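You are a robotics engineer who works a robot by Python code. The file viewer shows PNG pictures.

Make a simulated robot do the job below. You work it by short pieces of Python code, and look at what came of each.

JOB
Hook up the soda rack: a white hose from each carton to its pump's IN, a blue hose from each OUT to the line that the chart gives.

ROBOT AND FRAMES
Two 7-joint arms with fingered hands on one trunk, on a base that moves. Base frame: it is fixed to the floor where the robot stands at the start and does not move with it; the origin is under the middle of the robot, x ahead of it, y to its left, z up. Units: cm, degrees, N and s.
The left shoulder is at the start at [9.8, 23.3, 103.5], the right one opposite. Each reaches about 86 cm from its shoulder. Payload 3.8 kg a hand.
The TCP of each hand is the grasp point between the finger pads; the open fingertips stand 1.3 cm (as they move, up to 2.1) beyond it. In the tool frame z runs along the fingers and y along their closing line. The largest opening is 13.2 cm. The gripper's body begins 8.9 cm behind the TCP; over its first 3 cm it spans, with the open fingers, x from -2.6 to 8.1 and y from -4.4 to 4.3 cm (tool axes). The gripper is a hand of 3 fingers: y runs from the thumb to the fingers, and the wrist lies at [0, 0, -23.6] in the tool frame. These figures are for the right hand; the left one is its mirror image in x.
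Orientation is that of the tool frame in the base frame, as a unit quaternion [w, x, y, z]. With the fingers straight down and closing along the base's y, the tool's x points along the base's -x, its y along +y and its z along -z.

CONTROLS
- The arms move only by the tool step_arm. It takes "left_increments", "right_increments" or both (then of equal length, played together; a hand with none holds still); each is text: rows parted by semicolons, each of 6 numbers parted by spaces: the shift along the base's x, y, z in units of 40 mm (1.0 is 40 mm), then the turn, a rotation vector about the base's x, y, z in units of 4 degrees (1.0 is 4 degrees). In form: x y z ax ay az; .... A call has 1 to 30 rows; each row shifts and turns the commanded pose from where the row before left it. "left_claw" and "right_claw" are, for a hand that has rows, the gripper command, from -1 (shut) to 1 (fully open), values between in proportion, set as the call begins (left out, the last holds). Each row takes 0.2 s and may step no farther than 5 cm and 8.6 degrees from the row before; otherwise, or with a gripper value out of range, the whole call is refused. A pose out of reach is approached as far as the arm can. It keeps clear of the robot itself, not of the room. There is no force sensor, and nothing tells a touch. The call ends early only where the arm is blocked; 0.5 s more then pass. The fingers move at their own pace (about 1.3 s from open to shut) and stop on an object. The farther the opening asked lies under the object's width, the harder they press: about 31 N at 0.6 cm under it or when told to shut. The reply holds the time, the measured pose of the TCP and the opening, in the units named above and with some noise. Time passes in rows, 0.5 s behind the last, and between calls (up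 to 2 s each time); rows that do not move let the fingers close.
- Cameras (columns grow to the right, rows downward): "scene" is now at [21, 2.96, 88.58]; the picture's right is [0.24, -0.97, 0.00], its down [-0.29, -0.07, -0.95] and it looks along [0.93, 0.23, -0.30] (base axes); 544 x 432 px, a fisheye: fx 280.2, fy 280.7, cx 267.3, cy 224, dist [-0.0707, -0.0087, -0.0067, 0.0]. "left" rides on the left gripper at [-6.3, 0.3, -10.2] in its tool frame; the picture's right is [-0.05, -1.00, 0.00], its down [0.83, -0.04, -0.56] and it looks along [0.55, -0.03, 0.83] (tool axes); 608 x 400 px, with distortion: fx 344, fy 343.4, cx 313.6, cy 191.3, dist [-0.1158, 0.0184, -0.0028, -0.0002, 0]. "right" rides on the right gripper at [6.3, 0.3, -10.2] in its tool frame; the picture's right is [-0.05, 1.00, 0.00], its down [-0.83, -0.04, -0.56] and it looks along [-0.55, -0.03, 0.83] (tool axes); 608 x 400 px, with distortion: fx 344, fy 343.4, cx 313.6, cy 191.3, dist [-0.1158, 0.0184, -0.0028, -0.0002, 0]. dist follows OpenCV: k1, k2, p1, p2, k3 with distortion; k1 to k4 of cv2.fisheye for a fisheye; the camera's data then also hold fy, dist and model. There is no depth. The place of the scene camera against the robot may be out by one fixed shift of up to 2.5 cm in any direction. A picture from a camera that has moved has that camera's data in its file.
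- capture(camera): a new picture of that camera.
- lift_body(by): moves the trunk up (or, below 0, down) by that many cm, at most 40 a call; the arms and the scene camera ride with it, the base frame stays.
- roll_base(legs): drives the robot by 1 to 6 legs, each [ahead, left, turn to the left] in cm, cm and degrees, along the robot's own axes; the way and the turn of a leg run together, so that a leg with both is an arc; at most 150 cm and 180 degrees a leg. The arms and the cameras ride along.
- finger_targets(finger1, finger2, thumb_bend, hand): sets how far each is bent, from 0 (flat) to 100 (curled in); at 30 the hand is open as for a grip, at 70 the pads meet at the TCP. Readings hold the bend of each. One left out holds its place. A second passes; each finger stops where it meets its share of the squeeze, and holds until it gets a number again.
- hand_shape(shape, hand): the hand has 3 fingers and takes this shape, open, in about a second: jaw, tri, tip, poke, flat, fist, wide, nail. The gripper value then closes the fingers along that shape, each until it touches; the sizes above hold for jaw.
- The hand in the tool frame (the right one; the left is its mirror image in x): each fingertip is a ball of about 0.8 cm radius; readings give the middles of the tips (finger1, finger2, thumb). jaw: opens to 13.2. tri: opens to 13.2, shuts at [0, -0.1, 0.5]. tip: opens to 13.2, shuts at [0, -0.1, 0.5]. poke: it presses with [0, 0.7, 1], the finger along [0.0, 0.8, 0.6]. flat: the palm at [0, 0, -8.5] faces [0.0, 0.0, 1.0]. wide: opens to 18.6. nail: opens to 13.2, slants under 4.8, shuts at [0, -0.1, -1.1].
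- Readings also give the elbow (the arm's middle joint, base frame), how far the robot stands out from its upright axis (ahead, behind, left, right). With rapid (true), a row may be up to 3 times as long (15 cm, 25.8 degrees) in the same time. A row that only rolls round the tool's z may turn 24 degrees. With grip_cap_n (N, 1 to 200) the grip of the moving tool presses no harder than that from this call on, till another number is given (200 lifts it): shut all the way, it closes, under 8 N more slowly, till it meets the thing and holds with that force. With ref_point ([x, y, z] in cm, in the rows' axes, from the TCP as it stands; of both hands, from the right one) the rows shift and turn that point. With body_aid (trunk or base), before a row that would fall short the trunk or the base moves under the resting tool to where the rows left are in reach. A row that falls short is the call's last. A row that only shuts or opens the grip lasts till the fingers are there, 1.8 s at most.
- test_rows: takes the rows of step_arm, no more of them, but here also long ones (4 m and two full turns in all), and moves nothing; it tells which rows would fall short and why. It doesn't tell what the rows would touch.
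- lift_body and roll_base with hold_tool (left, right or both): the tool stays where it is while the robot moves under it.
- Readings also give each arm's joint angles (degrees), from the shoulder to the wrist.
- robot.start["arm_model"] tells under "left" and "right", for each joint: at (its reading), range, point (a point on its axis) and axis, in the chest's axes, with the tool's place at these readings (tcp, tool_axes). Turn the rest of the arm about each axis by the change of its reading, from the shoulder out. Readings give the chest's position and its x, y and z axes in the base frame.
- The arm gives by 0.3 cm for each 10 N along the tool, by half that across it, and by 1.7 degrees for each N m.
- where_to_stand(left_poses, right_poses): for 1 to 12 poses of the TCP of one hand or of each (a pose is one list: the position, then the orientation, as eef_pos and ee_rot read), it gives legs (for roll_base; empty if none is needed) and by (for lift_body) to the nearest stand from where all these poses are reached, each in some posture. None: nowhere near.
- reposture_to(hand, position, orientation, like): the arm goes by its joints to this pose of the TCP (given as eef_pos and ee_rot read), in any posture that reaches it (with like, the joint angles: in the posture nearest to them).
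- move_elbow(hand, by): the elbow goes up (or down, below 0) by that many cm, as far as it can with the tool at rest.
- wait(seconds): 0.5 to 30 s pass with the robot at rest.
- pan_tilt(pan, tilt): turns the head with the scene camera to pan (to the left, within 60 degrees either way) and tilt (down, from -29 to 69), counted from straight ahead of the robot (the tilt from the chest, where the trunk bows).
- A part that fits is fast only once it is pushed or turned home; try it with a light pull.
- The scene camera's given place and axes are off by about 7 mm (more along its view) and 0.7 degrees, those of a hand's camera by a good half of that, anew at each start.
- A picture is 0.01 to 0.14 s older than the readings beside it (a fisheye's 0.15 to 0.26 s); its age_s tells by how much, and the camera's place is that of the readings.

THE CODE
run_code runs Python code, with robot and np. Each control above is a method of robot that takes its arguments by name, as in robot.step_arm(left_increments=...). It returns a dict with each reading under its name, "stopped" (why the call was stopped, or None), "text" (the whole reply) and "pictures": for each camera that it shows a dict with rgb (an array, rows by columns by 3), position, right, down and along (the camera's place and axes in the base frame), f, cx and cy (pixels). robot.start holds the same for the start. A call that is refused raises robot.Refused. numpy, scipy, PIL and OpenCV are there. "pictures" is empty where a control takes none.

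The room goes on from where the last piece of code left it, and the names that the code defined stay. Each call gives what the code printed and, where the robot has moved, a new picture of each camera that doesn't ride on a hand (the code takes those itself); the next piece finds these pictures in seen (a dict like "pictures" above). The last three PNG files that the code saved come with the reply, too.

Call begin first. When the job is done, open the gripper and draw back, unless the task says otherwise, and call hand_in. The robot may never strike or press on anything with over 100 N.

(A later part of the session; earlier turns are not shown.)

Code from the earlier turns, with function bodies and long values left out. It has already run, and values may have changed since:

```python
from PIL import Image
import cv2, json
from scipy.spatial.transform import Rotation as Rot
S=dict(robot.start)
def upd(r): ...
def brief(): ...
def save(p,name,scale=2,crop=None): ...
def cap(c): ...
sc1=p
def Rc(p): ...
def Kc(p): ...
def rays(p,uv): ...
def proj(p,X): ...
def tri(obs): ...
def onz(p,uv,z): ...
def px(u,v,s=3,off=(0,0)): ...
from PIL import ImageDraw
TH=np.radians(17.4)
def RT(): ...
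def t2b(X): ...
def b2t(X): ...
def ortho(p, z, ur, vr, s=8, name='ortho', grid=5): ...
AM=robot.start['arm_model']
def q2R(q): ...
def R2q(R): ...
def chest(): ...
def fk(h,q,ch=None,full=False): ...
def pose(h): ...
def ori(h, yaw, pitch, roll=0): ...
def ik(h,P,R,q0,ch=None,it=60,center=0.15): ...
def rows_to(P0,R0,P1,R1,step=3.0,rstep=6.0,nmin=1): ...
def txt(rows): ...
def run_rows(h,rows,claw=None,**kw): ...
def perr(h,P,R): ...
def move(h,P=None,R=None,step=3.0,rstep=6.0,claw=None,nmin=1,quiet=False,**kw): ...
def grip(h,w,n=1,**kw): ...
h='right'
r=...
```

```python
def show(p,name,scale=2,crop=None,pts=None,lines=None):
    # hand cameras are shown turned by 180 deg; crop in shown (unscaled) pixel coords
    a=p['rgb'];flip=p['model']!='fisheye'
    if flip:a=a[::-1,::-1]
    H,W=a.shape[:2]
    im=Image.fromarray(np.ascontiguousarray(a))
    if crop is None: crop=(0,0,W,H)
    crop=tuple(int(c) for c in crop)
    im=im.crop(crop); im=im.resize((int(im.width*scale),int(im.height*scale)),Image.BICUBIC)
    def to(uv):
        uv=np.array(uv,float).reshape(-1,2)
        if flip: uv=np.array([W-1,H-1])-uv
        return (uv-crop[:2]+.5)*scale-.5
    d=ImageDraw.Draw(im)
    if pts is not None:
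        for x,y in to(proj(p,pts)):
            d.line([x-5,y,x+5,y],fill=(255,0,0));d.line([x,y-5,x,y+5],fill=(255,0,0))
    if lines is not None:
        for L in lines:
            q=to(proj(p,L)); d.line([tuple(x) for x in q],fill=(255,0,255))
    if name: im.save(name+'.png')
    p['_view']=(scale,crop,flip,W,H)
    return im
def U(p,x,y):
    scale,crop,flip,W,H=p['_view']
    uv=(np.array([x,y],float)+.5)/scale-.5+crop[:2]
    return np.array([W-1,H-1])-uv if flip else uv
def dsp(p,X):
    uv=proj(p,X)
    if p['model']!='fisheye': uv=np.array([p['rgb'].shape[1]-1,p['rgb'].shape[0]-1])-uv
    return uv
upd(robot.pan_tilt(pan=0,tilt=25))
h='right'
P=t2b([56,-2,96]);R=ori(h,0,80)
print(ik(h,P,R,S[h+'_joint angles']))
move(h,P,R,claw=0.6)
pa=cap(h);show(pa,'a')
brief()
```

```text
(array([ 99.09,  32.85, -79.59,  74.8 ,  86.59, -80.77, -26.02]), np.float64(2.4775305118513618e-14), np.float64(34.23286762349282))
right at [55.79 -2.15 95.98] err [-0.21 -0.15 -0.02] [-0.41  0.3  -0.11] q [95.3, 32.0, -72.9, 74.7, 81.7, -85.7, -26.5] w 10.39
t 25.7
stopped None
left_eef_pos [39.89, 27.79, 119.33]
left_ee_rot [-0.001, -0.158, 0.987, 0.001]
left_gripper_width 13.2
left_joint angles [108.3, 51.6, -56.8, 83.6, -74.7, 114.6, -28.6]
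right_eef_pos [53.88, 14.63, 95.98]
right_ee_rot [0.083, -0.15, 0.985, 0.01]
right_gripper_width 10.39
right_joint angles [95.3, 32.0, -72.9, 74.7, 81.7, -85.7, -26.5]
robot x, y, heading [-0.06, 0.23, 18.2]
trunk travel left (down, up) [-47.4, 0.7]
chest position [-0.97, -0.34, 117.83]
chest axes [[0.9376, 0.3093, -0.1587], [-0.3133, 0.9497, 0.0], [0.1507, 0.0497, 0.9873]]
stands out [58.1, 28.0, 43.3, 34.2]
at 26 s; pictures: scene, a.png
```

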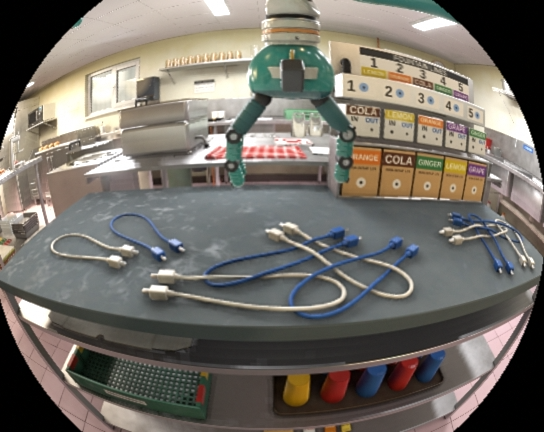

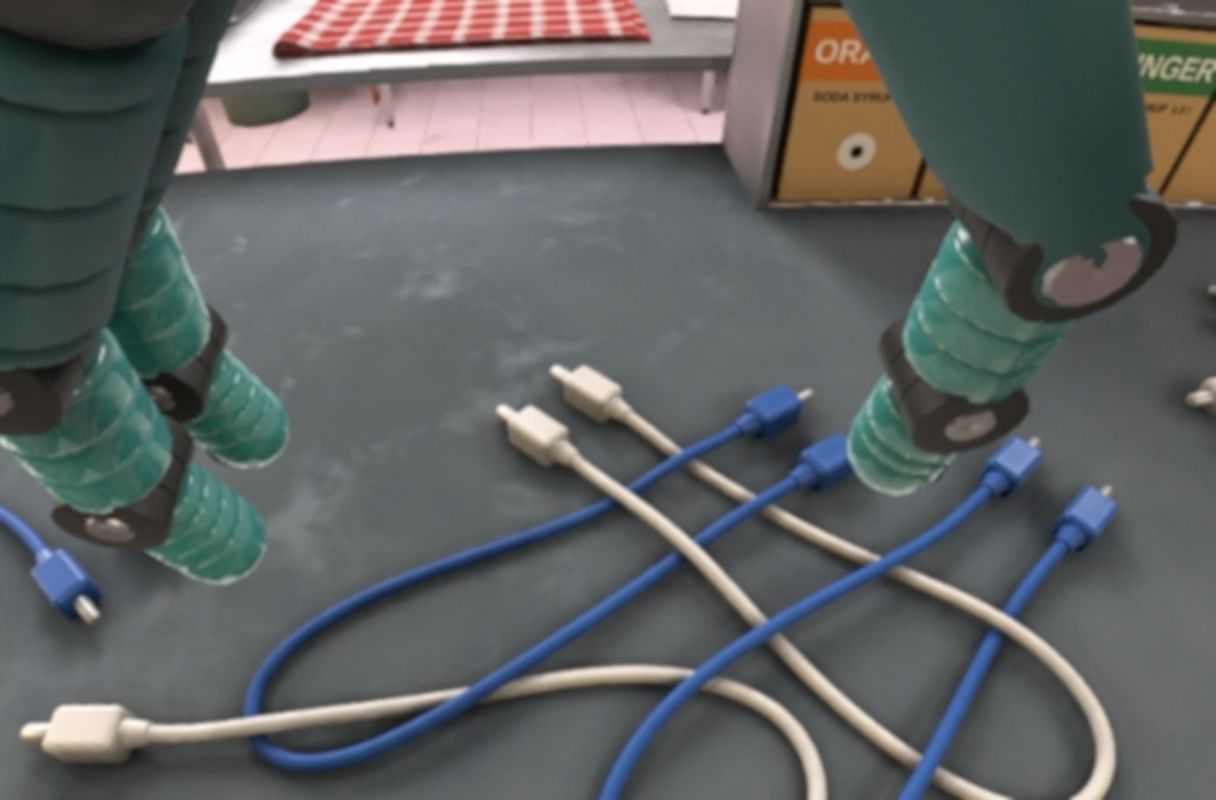

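```python
move('right',t2b([56,-14,112]),ori('right',0,75))
upd(robot.lift_body(by=-15))
brief()
l1=cap('left');show(l1,'l1')
move('left',pose('left')[0]+t2b([0,15,0]))
l2=cap('left');show(l2,'l2')
```

```text
right at [ 55.92 -14.03 111.96] err [-0.08 -0.03 -0.04] [0.24 0.04 0.15] q [102.0, 52.8, -63.2, 85.3, 88.3, -96.3, -34.5] w 10.39
t 29.9
stopped None
left_eef_pos [39.89, 27.8, 104.53]
left_ee_rot [0.001, -0.158, 0.987, 0.0]
left_gripper_width 13.2
left_joint angles [132.4, 62.6, -57.2, 97.9, -66.6, 115.0, -16.8]
right_eef_pos [57.65, 3.4, 97.2]
right_ee_rot [0.132, -0.15, 0.98, 0.023]
right_gripper_width 10.39
right_joint angles [110.4, 55.9, -39.6, 100.6, 80.7, -115.0, -25.3]
robot x, y, heading [-0.06, 0.22, 18.2]
trunk travel left (down, up) [-32.4, 15.7]
chest position [4.84, 1.61, 102.38]
chest axes [[0.814, 0.2686, -0.515], [-0.3133, 0.9496, 0.0], [0.489, 0.1613, 0.8572]]
stands out [58.2, 28.4, 45.6, 45.6]
left at [ 46.39  29.58 104.36] err [ 0.01 -0.02 -0.17] [-0.11 -0.02 -0.  ] q [140.4, 86.5, -74.9, 99.2, -64.1, 111.3, -40.9] w 13.2
at 31 s; pictures: scene, l1.png, l2.png
```

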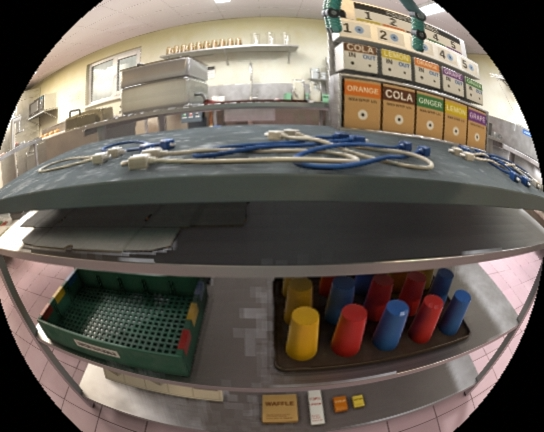

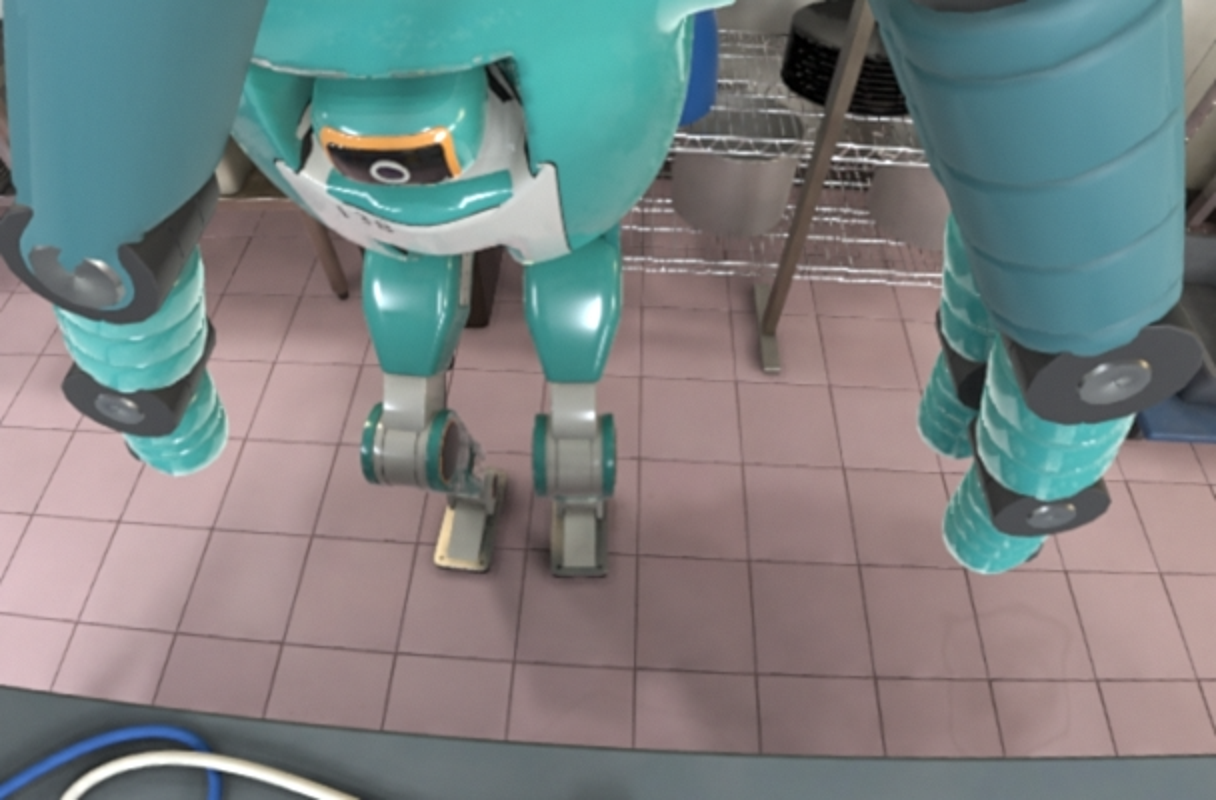

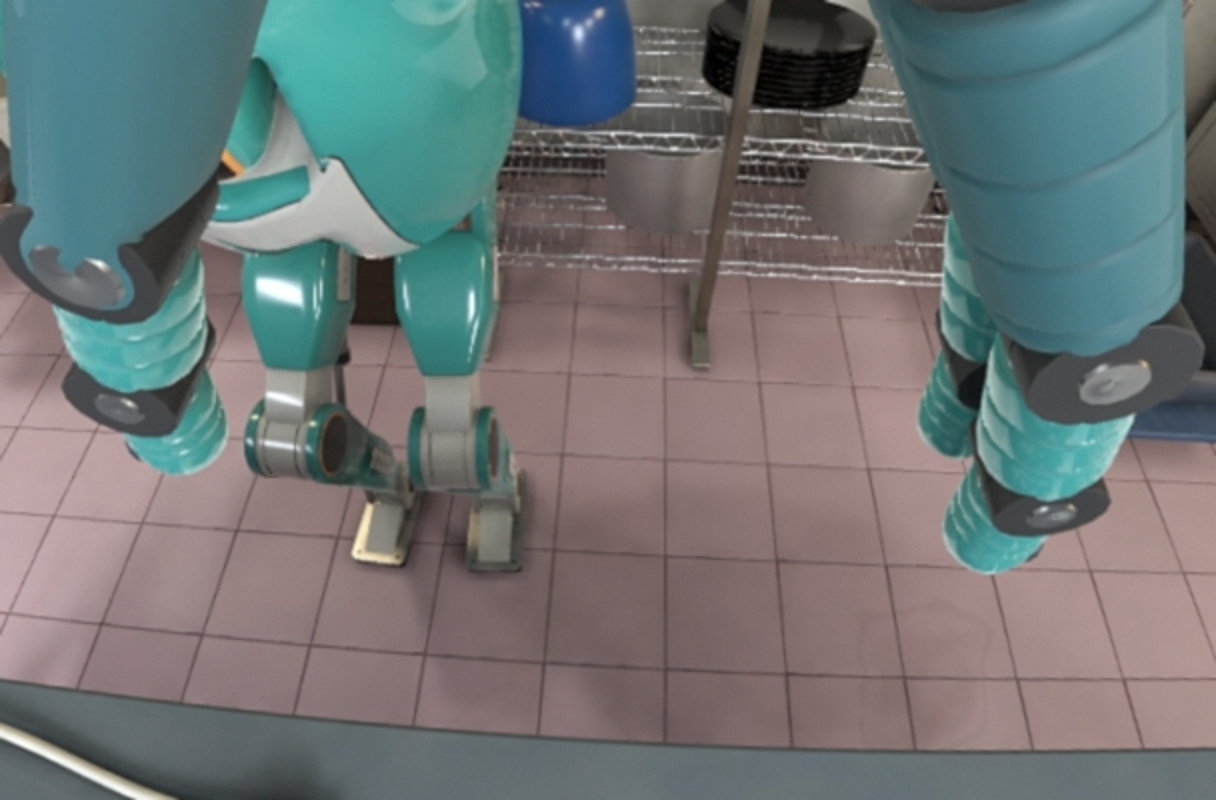

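```python
for k,(a,b) in {'knee':((575,497),(452,490)),'foot':((580,575),(494,570)),'chestcorner':((552,163),(330,158)),'belly':((568,250),(418,243)),'lip':((508,172),(304,167)),'notch':((513,58),(258,57))}.items():
    X,e=tri([(l1,U(l1,*a)),(l2,U(l2,*b))]);print(k,b2t(X),e)
for xy in [(20,690),(400,732),(800,752),(1200,757)]:
    print(b2t(onz(l1,U(l1,*xy),80)))
print(robot.where_to_stand(right_poses=[list(t2b([90,-45,85.3]))+R2q(ori('right',0,60)),list(t2b([90,-45,111]))+R2q(ori('right',0,60))]))
```

```text
knee [16.26 11.26 42.8 ] [0.8, 0.8]
foot [11.98 11.27  5.88] [0.6, 0.6]
chestcorner [15.37 10.31 87.78] [1.0, 1.0]
belly [ 3.31  9.94 69.22] [0.4, 0.4]
lip [13.17  6.96 85.36] [0.6, 0.6]
notch [16.48  8.58 95.49] [0.7, 0.6]
[[ 48.29 -14.77  80.  ]]
[[47.93  5.84 80.  ]]
[[47.59 24.81 80.  ]]
[[47.61 45.62 80.  ]]
{'stopped': None, 'text': 'legs: [[15.0, -15.0, 0.0], [0.0, 0.0, 30.0]]\nby: 10.0', 'legs': [[15.0, -15.0, 0.0], [0.0, 0.0, 30.0]], 'by': 10.0, 'pictures': {}}
at 31 s; pictures: scene
```

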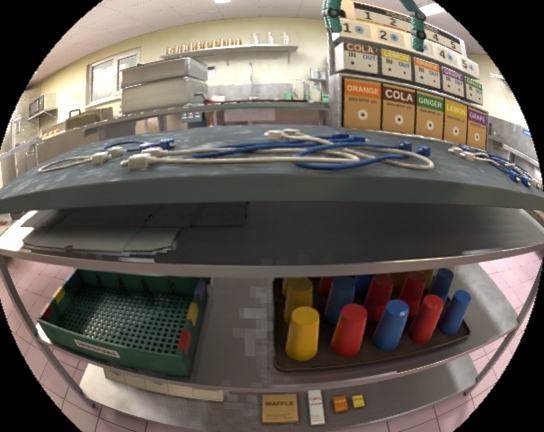

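```python
upd(robot.lift_body(by=15))
P=t2b([50,28,112]);R=ori('left',0,70)
q,e,m=ik('left',P,R,[100,50,-60,85,88,-90,-30]);print(q,e,m)
try:
    r=upd(robot.reposture_to(hand='left',position=[float(x) for x in P],orientation=R2q(R),like=[float(x) for x in q]))
except robot.Refused as ex: print('refused',ex)
brief()
```

```text
[104.82  80.87 -72.7  107.09  95.1  -84.39 -40.03] 2.3648060809806205e-14 30.61258293934631
refused it found no way there; nothing moved
t 33.9
stopped None
left_eef_pos [35.61, 42.17, 119.19]
left_ee_rot [-0.001, -0.157, 0.988, -0.002]
left_gripper_width 13.2
left_joint angles [104.7, 70.9, -58.0, 85.0, -74.2, 115.6, -47.0]
right_eef_pos [57.78, 3.38, 111.9]
right_ee_rot [0.13, -0.151, 0.98, 0.022]
right_gripper_width 10.39
right_joint angles [91.6, 45.3, -42.0, 85.4, 74.1, -110.3, -36.3]
robot x, y, heading [-0.04, 0.23, 18.2]
trunk travel left (down, up) [-47.4, 0.7]
chest position [-0.69, -0.16, 117.56]
chest axes [[0.9353, 0.3085, -0.1735], [-0.3133, 0.9497, 0.0], [0.1648, 0.0544, 0.9848]]
stands out [58.3, 28.0, 51.9, 43.5]
at 34 s; pictures: scene
```

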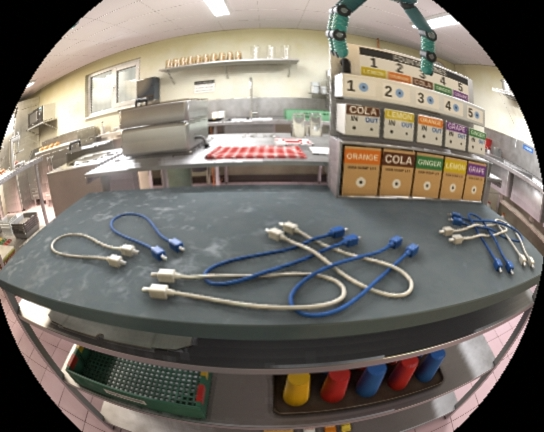

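```python
def jrows(h,q1,n=None):
    q0=np.array(S[h+'_joint angles']);q1=np.array(q1,float)
    n=n or int(np.ceil(np.abs(q1-q0).max()/5))
    rows=[];P0,R0=fk(h,q0)
    for i in range(1,n+1):
        P1,R1=fk(h,q0+(q1-q0)*i/n)
        rows+=rows_to(P0,R0,P1,R1,4.5,8);P0,R0=P1,R1
    return rows
qa=[70,50,-58,95,-74,25,-47]
print(b2t(fk('left',qa)[0]),fk('left',qa)[1])
run_rows('left',jrows('left',qa))
print(S['left_joint angles'],b2t(pose('left')[0]))
qb=np.array(S['left_joint angles']);qb[4]+=175;qb[5]=-35;qb[6]=-40
P,R=fk('left',qb);print(b2t(P))
try:
    r=upd(robot.reposture_to(hand='left',position=[float(x) for x in P],orientation=R2q(R),like=[float(x) for x in qb]))
except robot.Refused as ex: print('refused',ex)
brief()
```

```text
[ 56.44  -2.06 102.23] [[-0.81 -0.01  0.59]
 [-0.54  0.41 -0.73]
 [-0.24 -0.91 -0.34]]
[65.9, 47.5, -53.1, 94.6, -79.5, 28.3, -44.5] [ 56.18  -2.14 102.41]
[55.53 -1.17 99.53]
t 43.0
stopped None
left_eef_pos [53.33, 15.5, 99.51]
left_ee_rot [0.47, 0.833, 0.179, 0.232]
left_gripper_width 13.2
left_joint angles [64.6, 46.6, -50.9, 94.5, 94.4, -36.5, -40.4]
right_eef_pos [57.54, 3.46, 112.14]
right_ee_rot [0.131, -0.15, 0.98, 0.021]
right_gripper_width 10.39
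right_joint angles [90.4, 44.5, -41.4, 85.0, 73.2, -110.6, -36.7]
robot x, y, heading [-0.06, 0.22, 18.2]
trunk travel left (down, up) [-47.4, 0.7]
chest position [-1.0, -0.33, 117.68]
chest axes [[0.9378, 0.3094, -0.1578], [-0.3133, 0.9496, 0.0], [0.1498, 0.0494, 0.9875]]
stands out [58.1, 28.0, 47.9, 43.3]
at 43 s; pictures: scene
```

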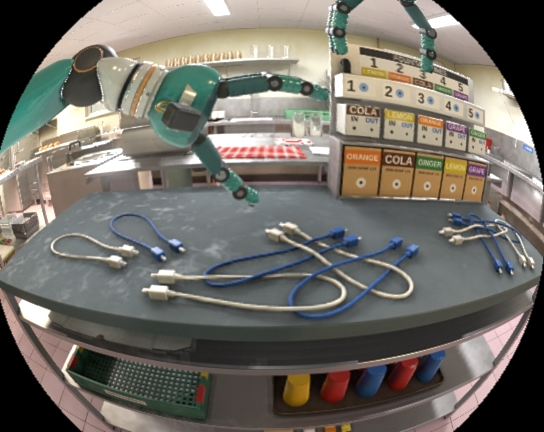

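```python
move('left',t2b([48,24,106]),ori('left',0,70),claw=0.2)
move('right',t2b([48,-24,106]),ori('right',0,70),claw=0.2)
r=upd(robot.roll_base(legs=[[18,0,0]]))
brief();print(b2t(S['robot x, y, heading'][:2]+[0]))
```

```text
left at [ 47.89  24.21 106.03] err [-0.11  0.21  0.03] [ 0.27 -0.12  0.4 ] q [88.1, 74.7, -60.2, 115.6, 84.8, -86.8, -29.0] w 7.83
right at [ 48.06 -24.06 106.04] err [ 0.06 -0.06  0.04] [-0.15  0.06 -0.03] q [76.8, 72.5, -45.1, 116.4, 81.5, -94.7, -29.8] w 7.7
t 49.4
stopped None
left_eef_pos [55.46, 42.91, 105.97]
left_ee_rot [-0.027, 0.973, 0.152, 0.171]
left_gripper_width 7.83
left_joint angles [88.1, 74.8, -60.1, 115.6, 84.9, -86.7, -29.1]
right_eef_pos [69.83, -3.03, 106.03]
right_ee_rot [0.172, -0.148, 0.973, 0.027]
right_gripper_width 7.71
right_joint angles [76.9, 72.5, -45.1, 116.4, 81.5, -94.8, -29.8]
robot x, y, heading [17.06, 5.76, 18.4]
trunk travel left (down, up) [-47.4, 0.7]
chest position [15.9, 5.3, 117.76]
chest axes [[0.9378, 0.3094, -0.1577], [-0.3133, 0.9497, 0.0], [0.1497, 0.0494, 0.9875]]
stands out [50.6, 28.0, 54.6, 55.8]
[18.    0.39  0.  ]
at 49 s; pictures: scene
```

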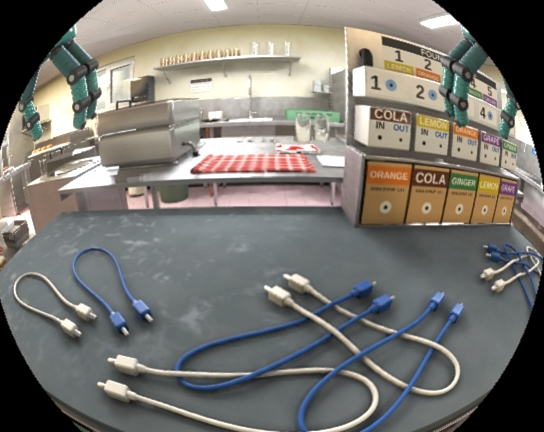

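```python
h='left'
move(h,t2b([70,8,92]),ori(h,-20,75),claw=0.6)
move(h,t2b([70,3,86]),ori(h,-55,65))
a1=cap(h);show(a1,'a1')
move(h,t2b([71,1,89]),ori(h,-10,95))
a2=cap(h);show(a2,'a2')
move(h,t2b([71,0,86]),ori(h,25,70))
a3=cap(h);show(a3,'a3')
```

```text
left at [70.04  7.96 92.1 ] err [ 0.04 -0.04  0.1 ] [-0.05 -0.17  0.28] q [85.2, 44.2, -70.7, 96.0, 73.6, -78.1, -40.2] w 10.45
left at [70.19  3.13 86.02] err [0.19 0.13 0.02] [ 0.32 -0.27 -0.33] q [77.1, 42.3, -72.1, 93.4, 72.0, -58.8, -78.0] w 10.45
left at [70.85  0.94 88.87] err [-0.15 -0.06 -0.13] [-0.46  0.02  0.54] q [91.0, 19.7, -72.6, 55.8, 87.7, -89.2, -46.6] w 10.45
left at [71.05  0.02 86.08] err [0.05 0.02 0.08] [0.09 0.14 0.02] q [89.6, 21.0, -81.3, 77.1, 64.1, -83.1, 11.7] w 10.45
at 58 s; pictures: scene, a1.png, a2.png, a3.png
```

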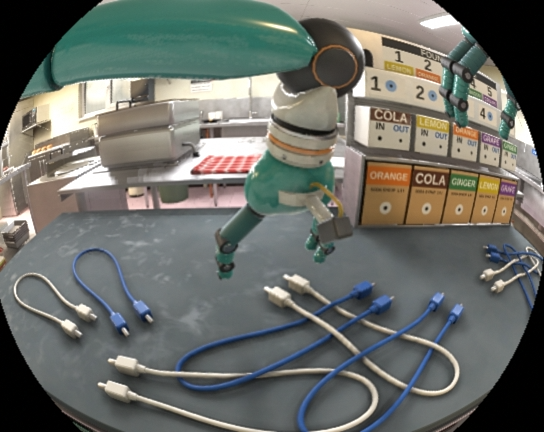

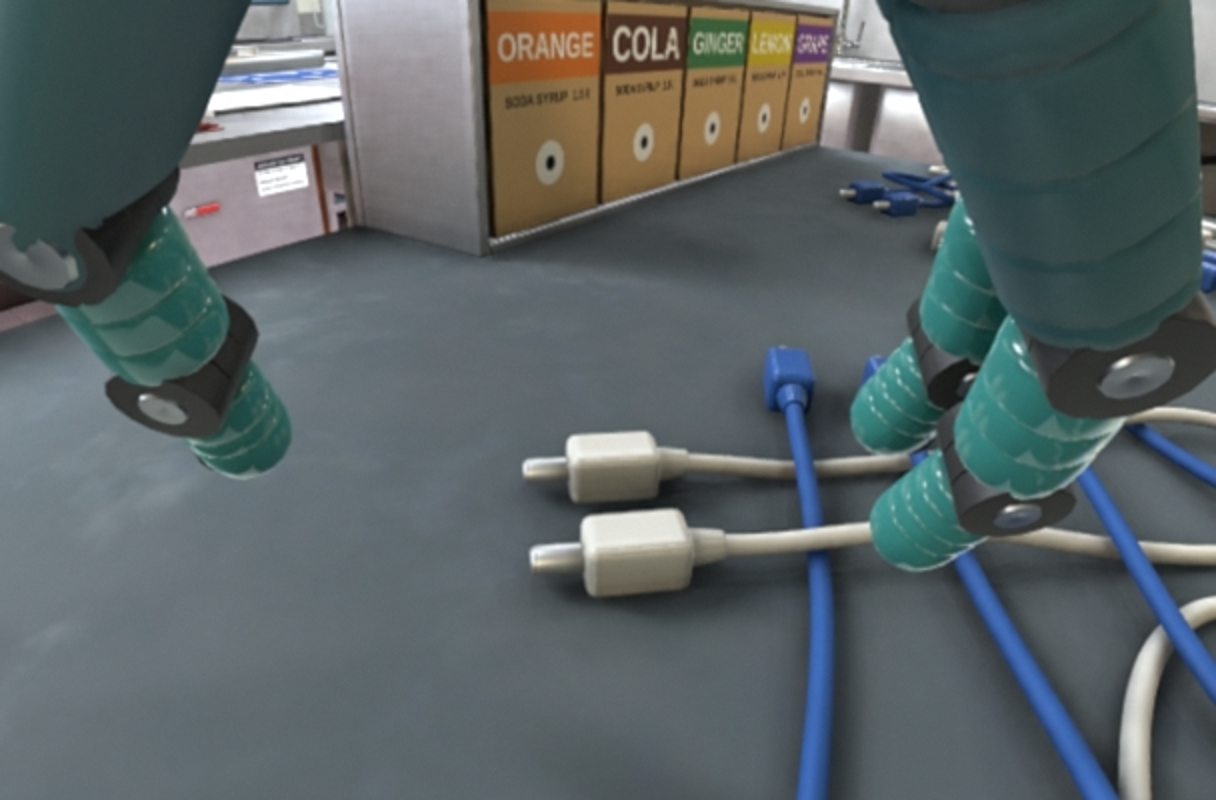

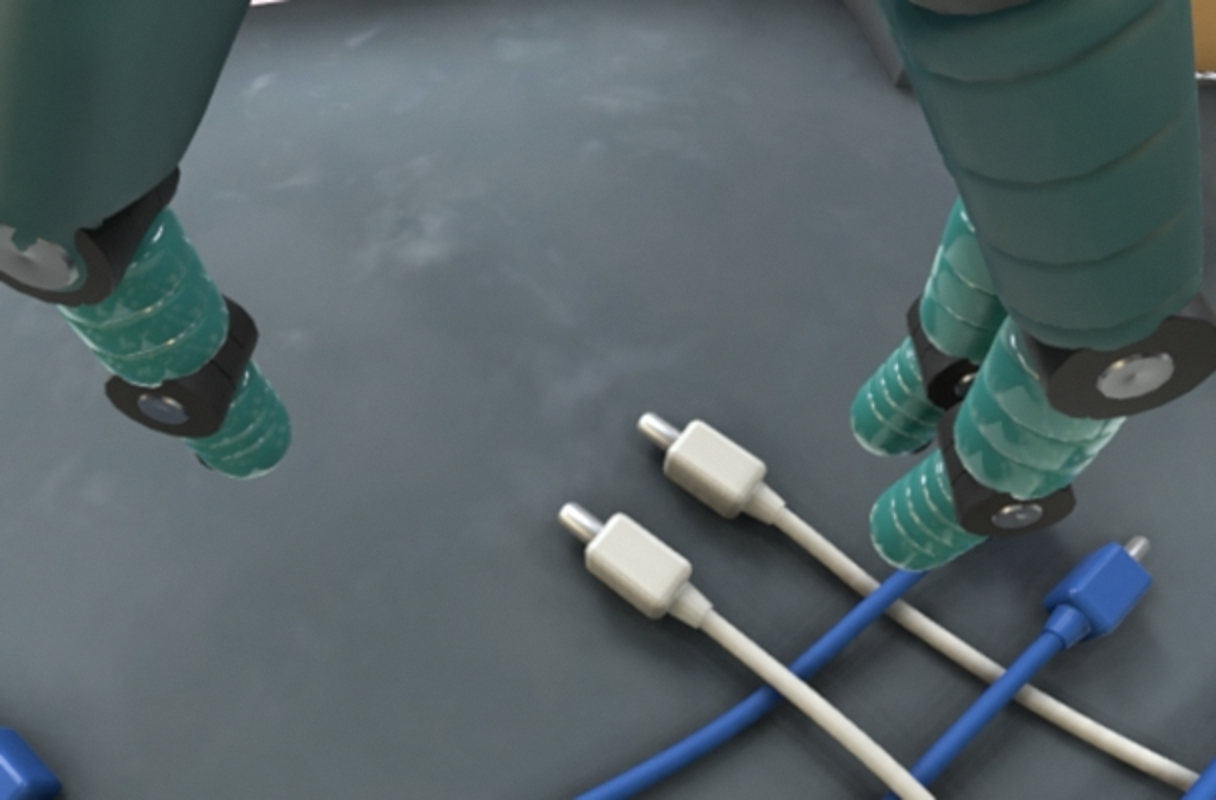

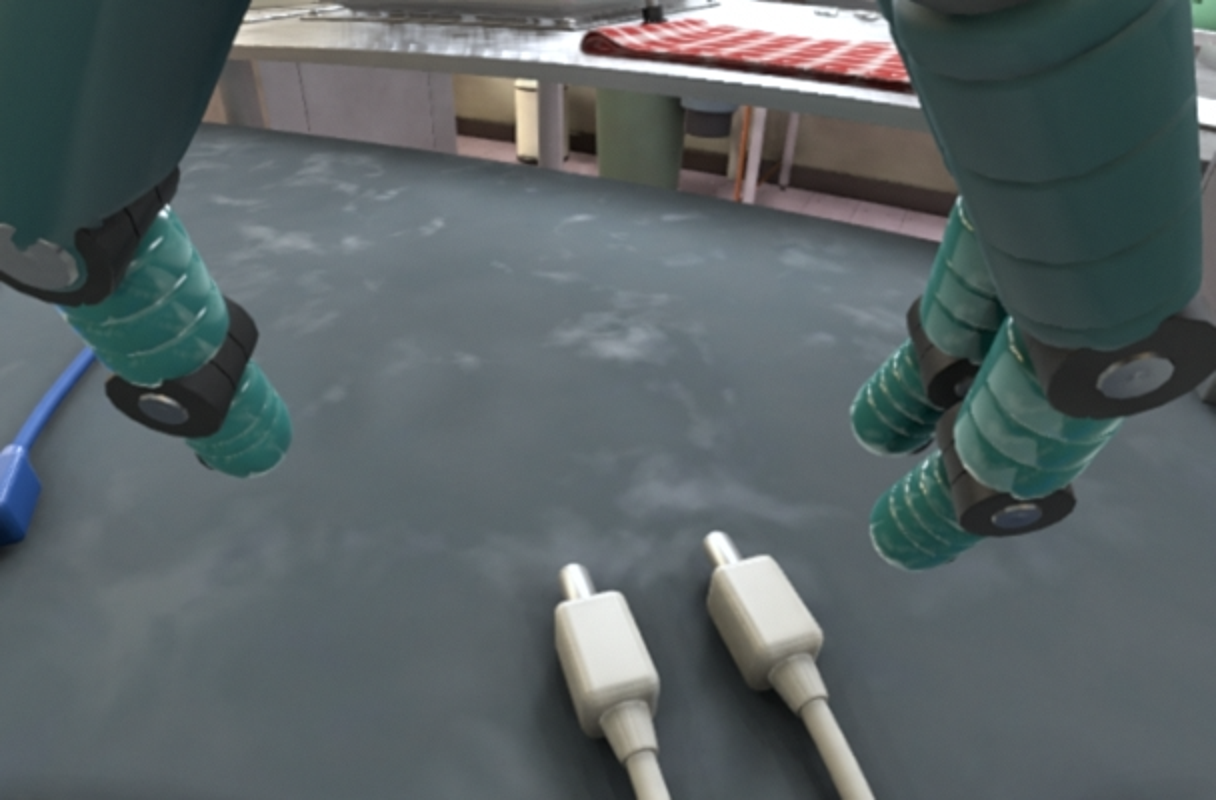

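```python
obs={'tip1':((532,560),(566,511),(571,571)),'boot1':((725,545),(707,617),(640,757)),
'tip2':((524,469),(645,420),(714,539)),'boot2':((688,462),(779,514),(812,703)),
'FL':((584,545),(585,547),(556,604)),'FR':((582,516),(620,512),(620,592)),'BL':((690,540),(656,602),(586,698)),'BR':((680,510),(692,564),(657,678))}
pp={}
for k,v in obs.items():
    X,e=tri([(p,U(p,*xy)) for p,xy in zip((a1,a2,a3),v)]);pp[k]=X;print(k,b2t(X),e)
n=np.linalg.norm
print(n(pp['tip1']-pp['boot1']),n(pp['FL']-pp['FR']),n(pp['FL']-pp['BL']),n(pp['tip1']-pp['tip2']))
c=dsp(a1,pp['FL'])[0]
show(a1,'a1z',8,(c[0]-45,c[1]-75,c[0]+95,c[1]+45))
c=dsp(a2,pp['FL'])[0]
show(a2,'a2z',8,(c[0]-25,c[1]-75,c[0]+115,c[1]+55))
```

```text
tip1 [72.94  1.33 80.02] [3.1, 0.9, 2.2]
boot1 [69.27 -2.3  80.04] [2.6, 0.6, 2.8]
tip2 [75.75 -1.52 80.03] [2.8, 0.9, 2.3]
boot2 [72.08 -5.11 79.99] [1.9, 0.7, 1.8]
FL [71.48  0.88 80.85] [6.6, 0.9, 6.2]
FR [72.5  -0.24 80.65] [3.9, 1.0, 3.2]
BL [69.61 -0.89 80.9 ] [4.3, 1.1, 6.0]
BR [70.62 -2.01 80.78] [1.8, 0.5, 2.2]
5.165734435075382 1.5226964896842479 2.5734240770127705 4.008036611310832
at 58 s; pictures: a1z.png, a2z.png
```

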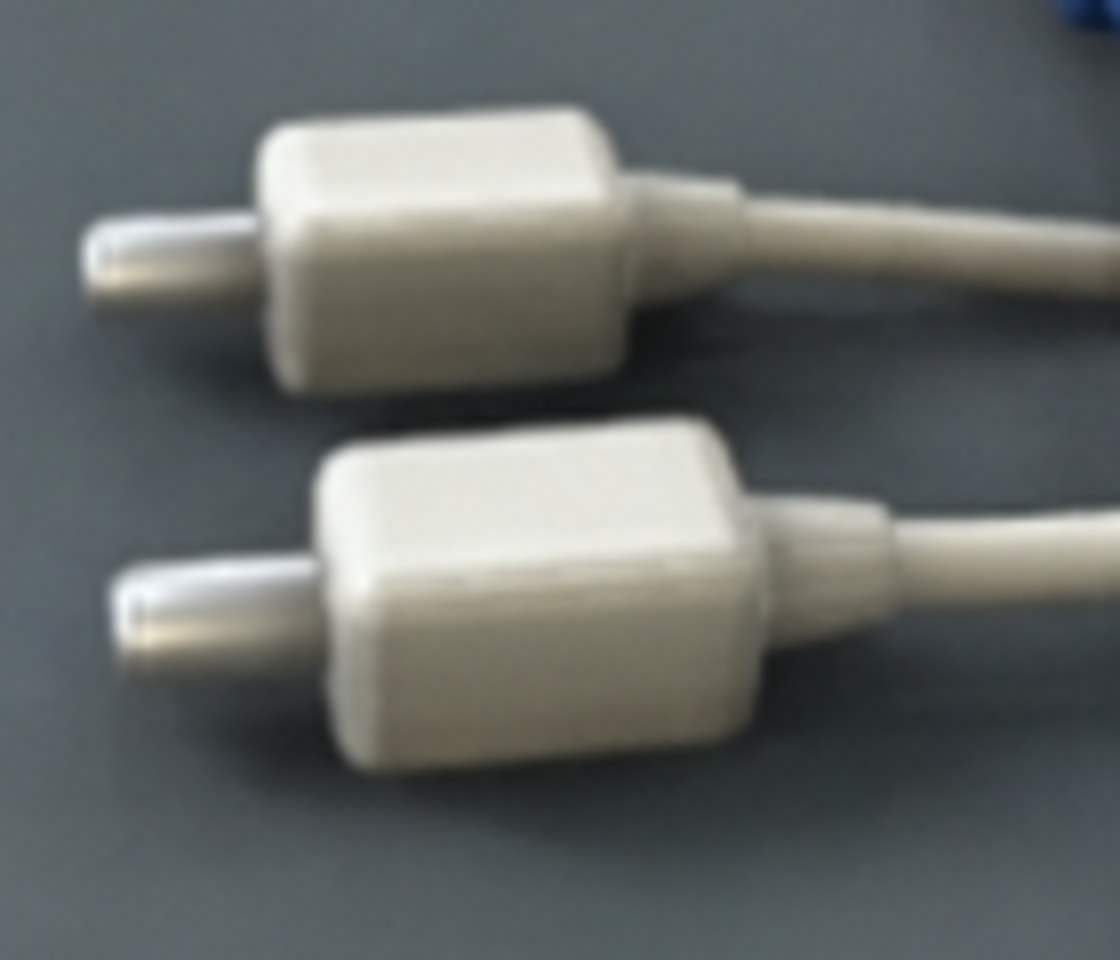

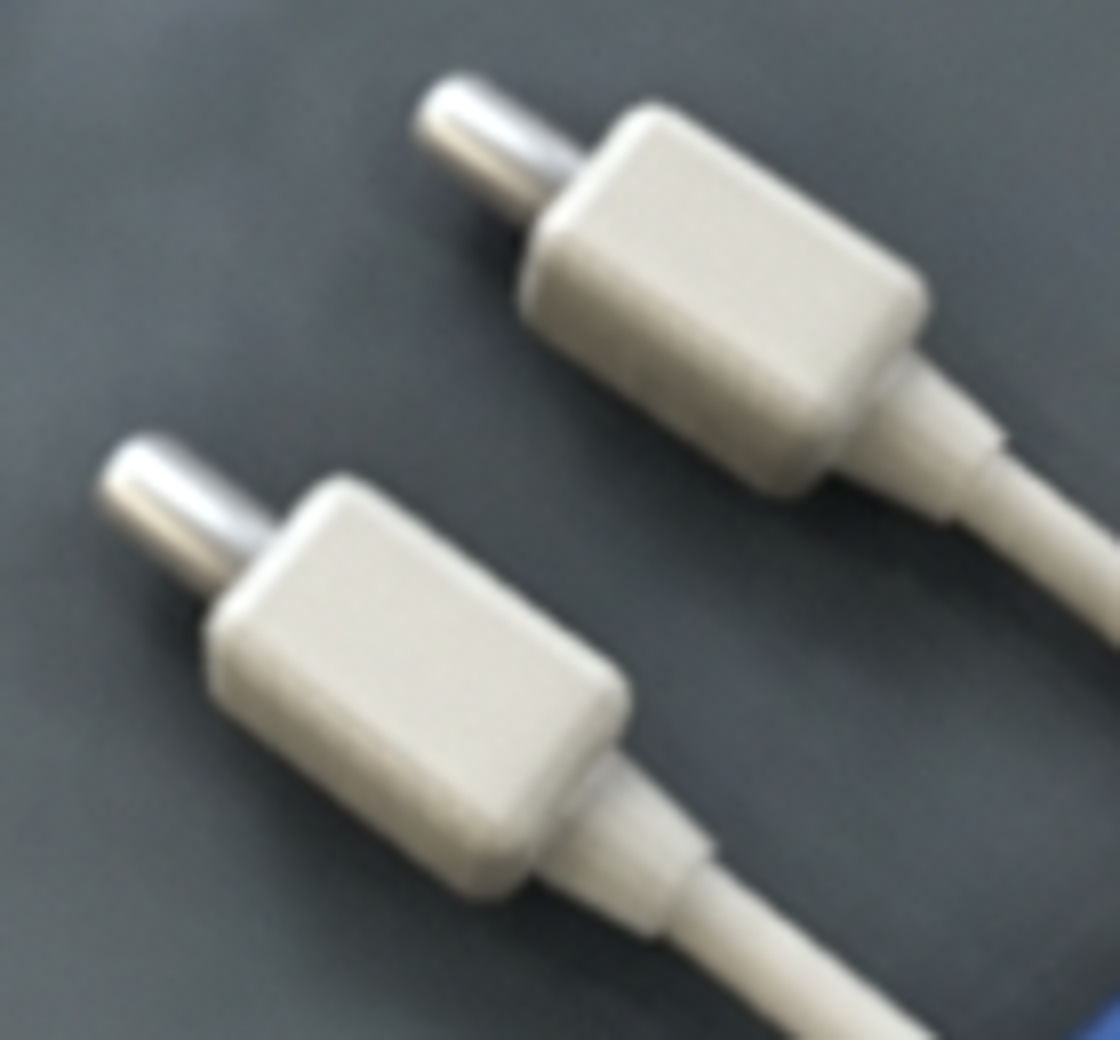

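```python
def base():
    b=S['robot x, y, heading']; t=b2t([b[0],b[1],0]); return np.array([t[0],t[1],b[2]-np.degrees(TH)])
def goto(u,v,hd=0.9,**kw):
    b=base(); a=np.radians(b[2]); d=np.array([u,v])-b[:2]
    fw=d[0]*np.cos(a)+d[1]*np.sin(a); lf=-d[0]*np.sin(a)+d[1]*np.cos(a)
    legs=[[float(fw),float(lf),0.]]
    if abs(hd-b[2])>1.5: legs.append([0.,0.,float(hd-b[2])])
    r=upd(robot.roll_base(legs=legs,**kw)); print('base',base(),r['stopped'])
move('left',t2b([66,22,104]),ori('left',0,70))
goto(18,-42)
upd(robot.pan_tilt(pan=0,tilt=20))
sc2=cap('scene');show(sc2,'scene',3)
```

```text
left at [ 65.94  22.06 103.96] err [-0.06  0.06 -0.04] [ 0.13  0.1  -0.32] q [93.1, 72.6, -69.5, 116.4, 83.7, -81.8, -25.1] w 10.45
base [ 18.13 -42.14   1.3 ] None
at 66 s; pictures: scene, scene.png
```

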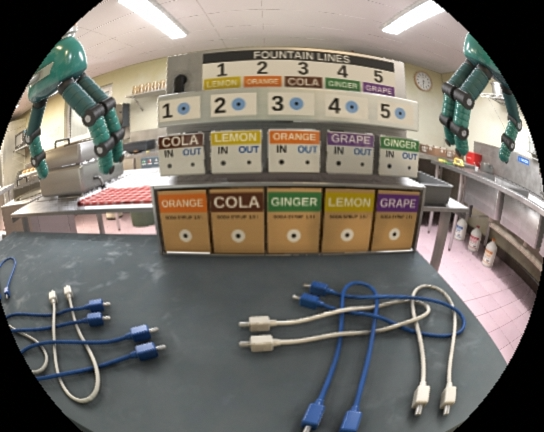

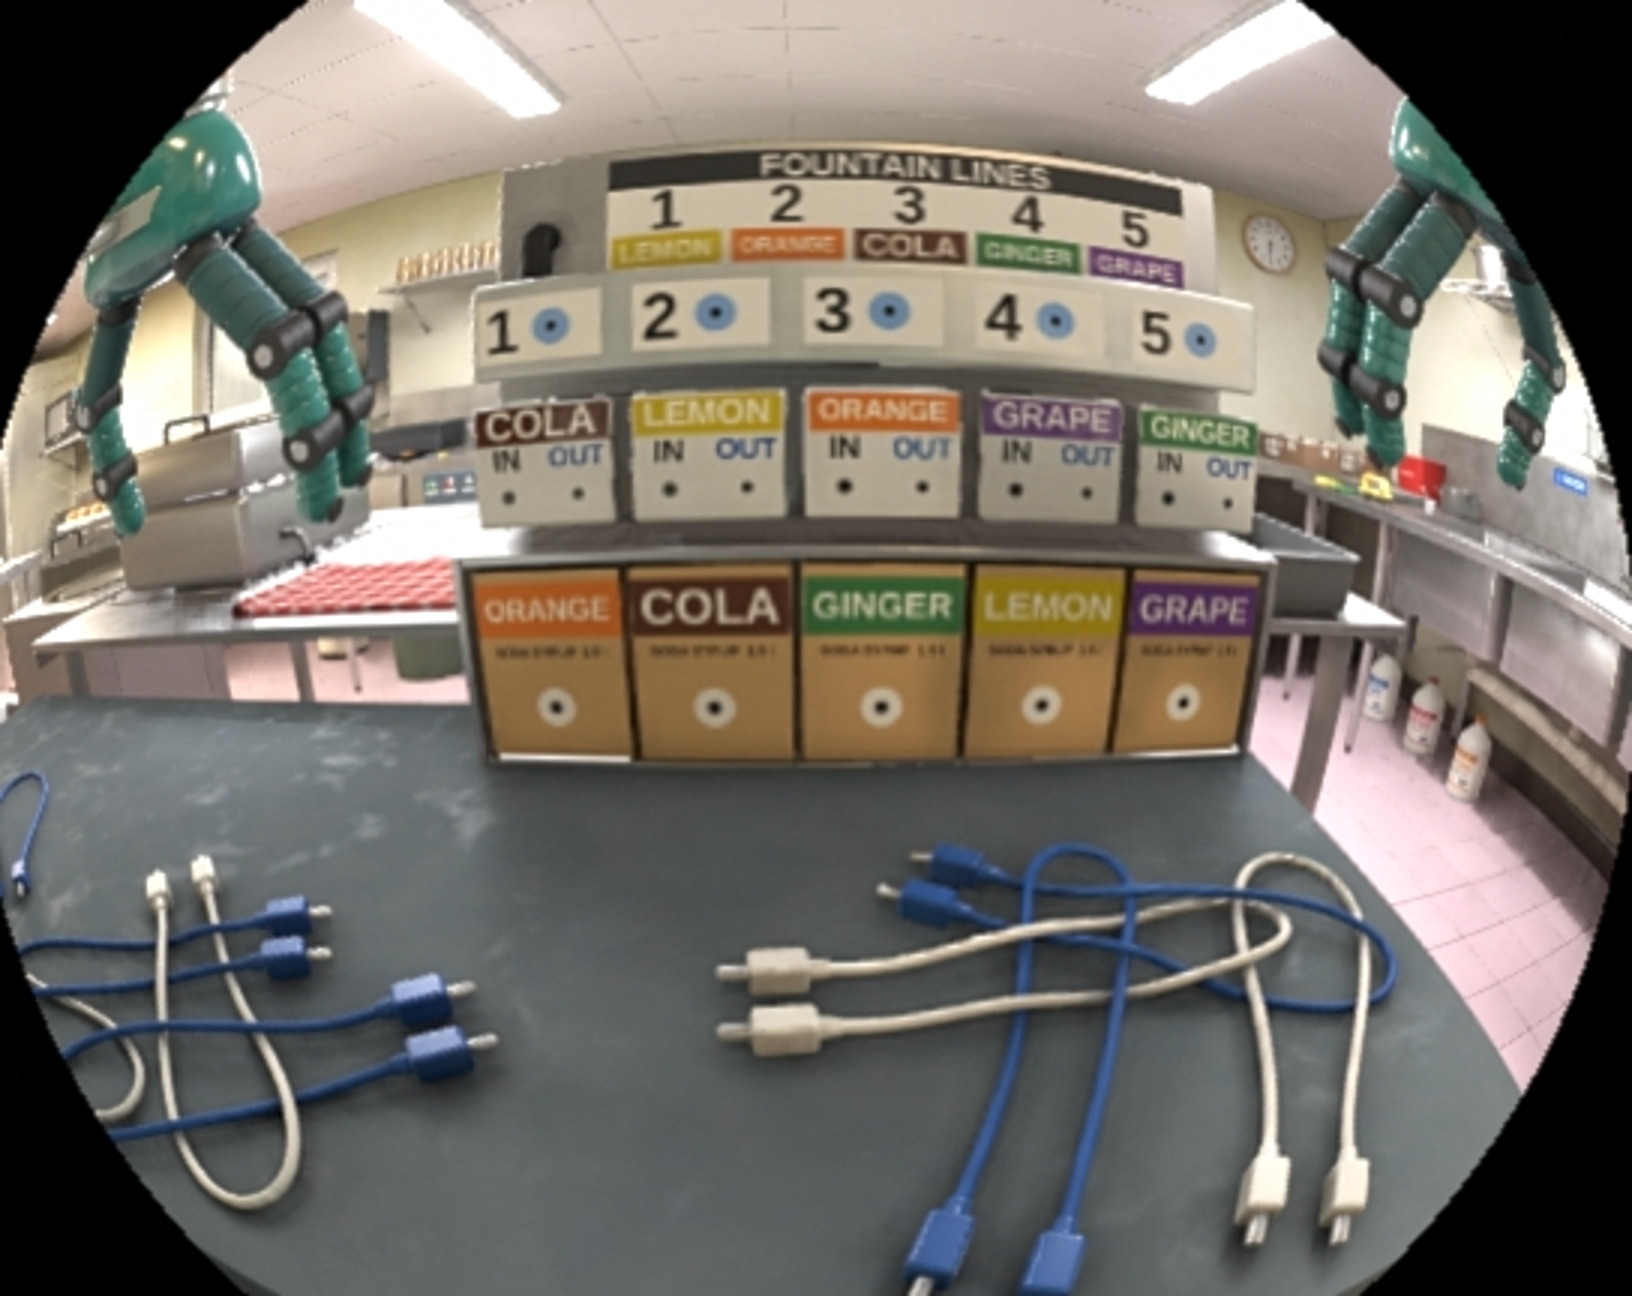

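```python
CAL={}
def cap(c,raw=False):
    r=robot.capture(camera=c); upd(r); p=r['pictures'][c]
    p['cam']=c
    if c!='scene':
        p['tool']=pose(c); p['tips']=np.array(S[c+'_fingertips'])
    p['raw']=(np.array(p['position'],float),Rc(p))
    if c in CAL and not raw: applycal(p,CAL[c])
    return p
def applycal(p,x):
    P,R=p['raw']; p['position']=P+R@x[:3]; R2=R@Rot.from_rotvec(np.radians(x[3:6])).as_matrix()
    p['right'],p['down'],p['along']=R2[:,0],R2[:,1],R2[:,2]
    return p
calp=[]
h='right'
for (u,v,z,yaw,pit,roll) in [(70,-60,102,0,45,0),(78,-62,92,-15,45,0),(78,-58,106,-10,40,30),(78,-50,100,20,45,-35),(76,-42,94,35,55,0),(78,-38,107,10,35,0),(72,-50,100,0,40,50)]:
    P=t2b([u,v,z]);R=ori(h,yaw,pit,roll)
    q,e,m=ik(h,P,R,S[h+'_joint angles'])
    if e>0.1: print('skip',u,v,z,e);continue
    move(h,P,R,claw=1); robot.wait(seconds=0.5)
    calp.append(cap(h))
ims=[show(p,None,1) for p in calp]
def sheet(ims,name,cols=3):
    w=max(i.width for i in ims);hh=max(i.height for i in ims)
    I=Image.new('RGB',(w*cols,hh*((len(ims)+cols-1)//cols)))
    for k,i in enumerate(ims): I.paste(i,(w*(k%cols),hh*(k//cols)))
    I.save(name+'.png')
sheet(ims,'sheet')
move(h,t2b([66,-66,104]),ori(h,0,65))
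```

```text
right at [ 70.2  -59.88 102.18] err [0.2  0.12 0.18] [-0.07 -0.1   0.24] q [70.7, 63.6, -53.4, 127.7, 43.6, -87.1, -13.0] w 13.07
right at [ 77.99 -62.01  91.93] err [-0.01 -0.01 -0.07] [-0.16  0.07 -0.23] q [66.3, 50.6, -60.4, 104.6, 29.0, -84.0, -6.7] w 13.07
right at [ 77.95 -58.   105.98] err [-0.05 -0.   -0.02] [0.17 0.14 0.08] q [63.9, 59.5, -42.9, 116.4, 38.0, -70.0, 3.1] w 13.07
right at [ 77.89 -50.04  99.92] err [-0.11 -0.04 -0.08] [-0.22 -0.26  0.14] q [86.8, 41.2, -75.5, 105.2, 29.5, -89.5, -39.3] w 13.07
right at [ 76.08 -42.08  94.  ] err [ 0.08 -0.08  0.  ] [-0.    0.39 -0.09] q [78.4, 39.6, -62.8, 93.5, 57.9, -65.0, -52.1] w 13.07
right at [ 77.83 -37.85 107.11] err [-0.17  0.15  0.11] [ 0.3  -0.27 -0.01] q [87.8, 31.0, -61.7, 99.1, 31.4, -83.8, -16.2] w 13.07
right at [ 72.11 -50.15  99.88] err [ 0.11 -0.15 -0.12] [-0.39  0.19  0.13] q [46.4, 52.5, -39.7, 123.6, 26.1, -52.6, 11.5] w 13.07
right at [ 65.98 -65.81 104.16] err [-0.02  0.19  0.16] [ 0.12 -0.47 -0.07] q [74.3, 74.4, -47.7, 122.3, 74.8, -89.0, -25.2] w 13.07
at 85 s; pictures: scene, sheet.png
```

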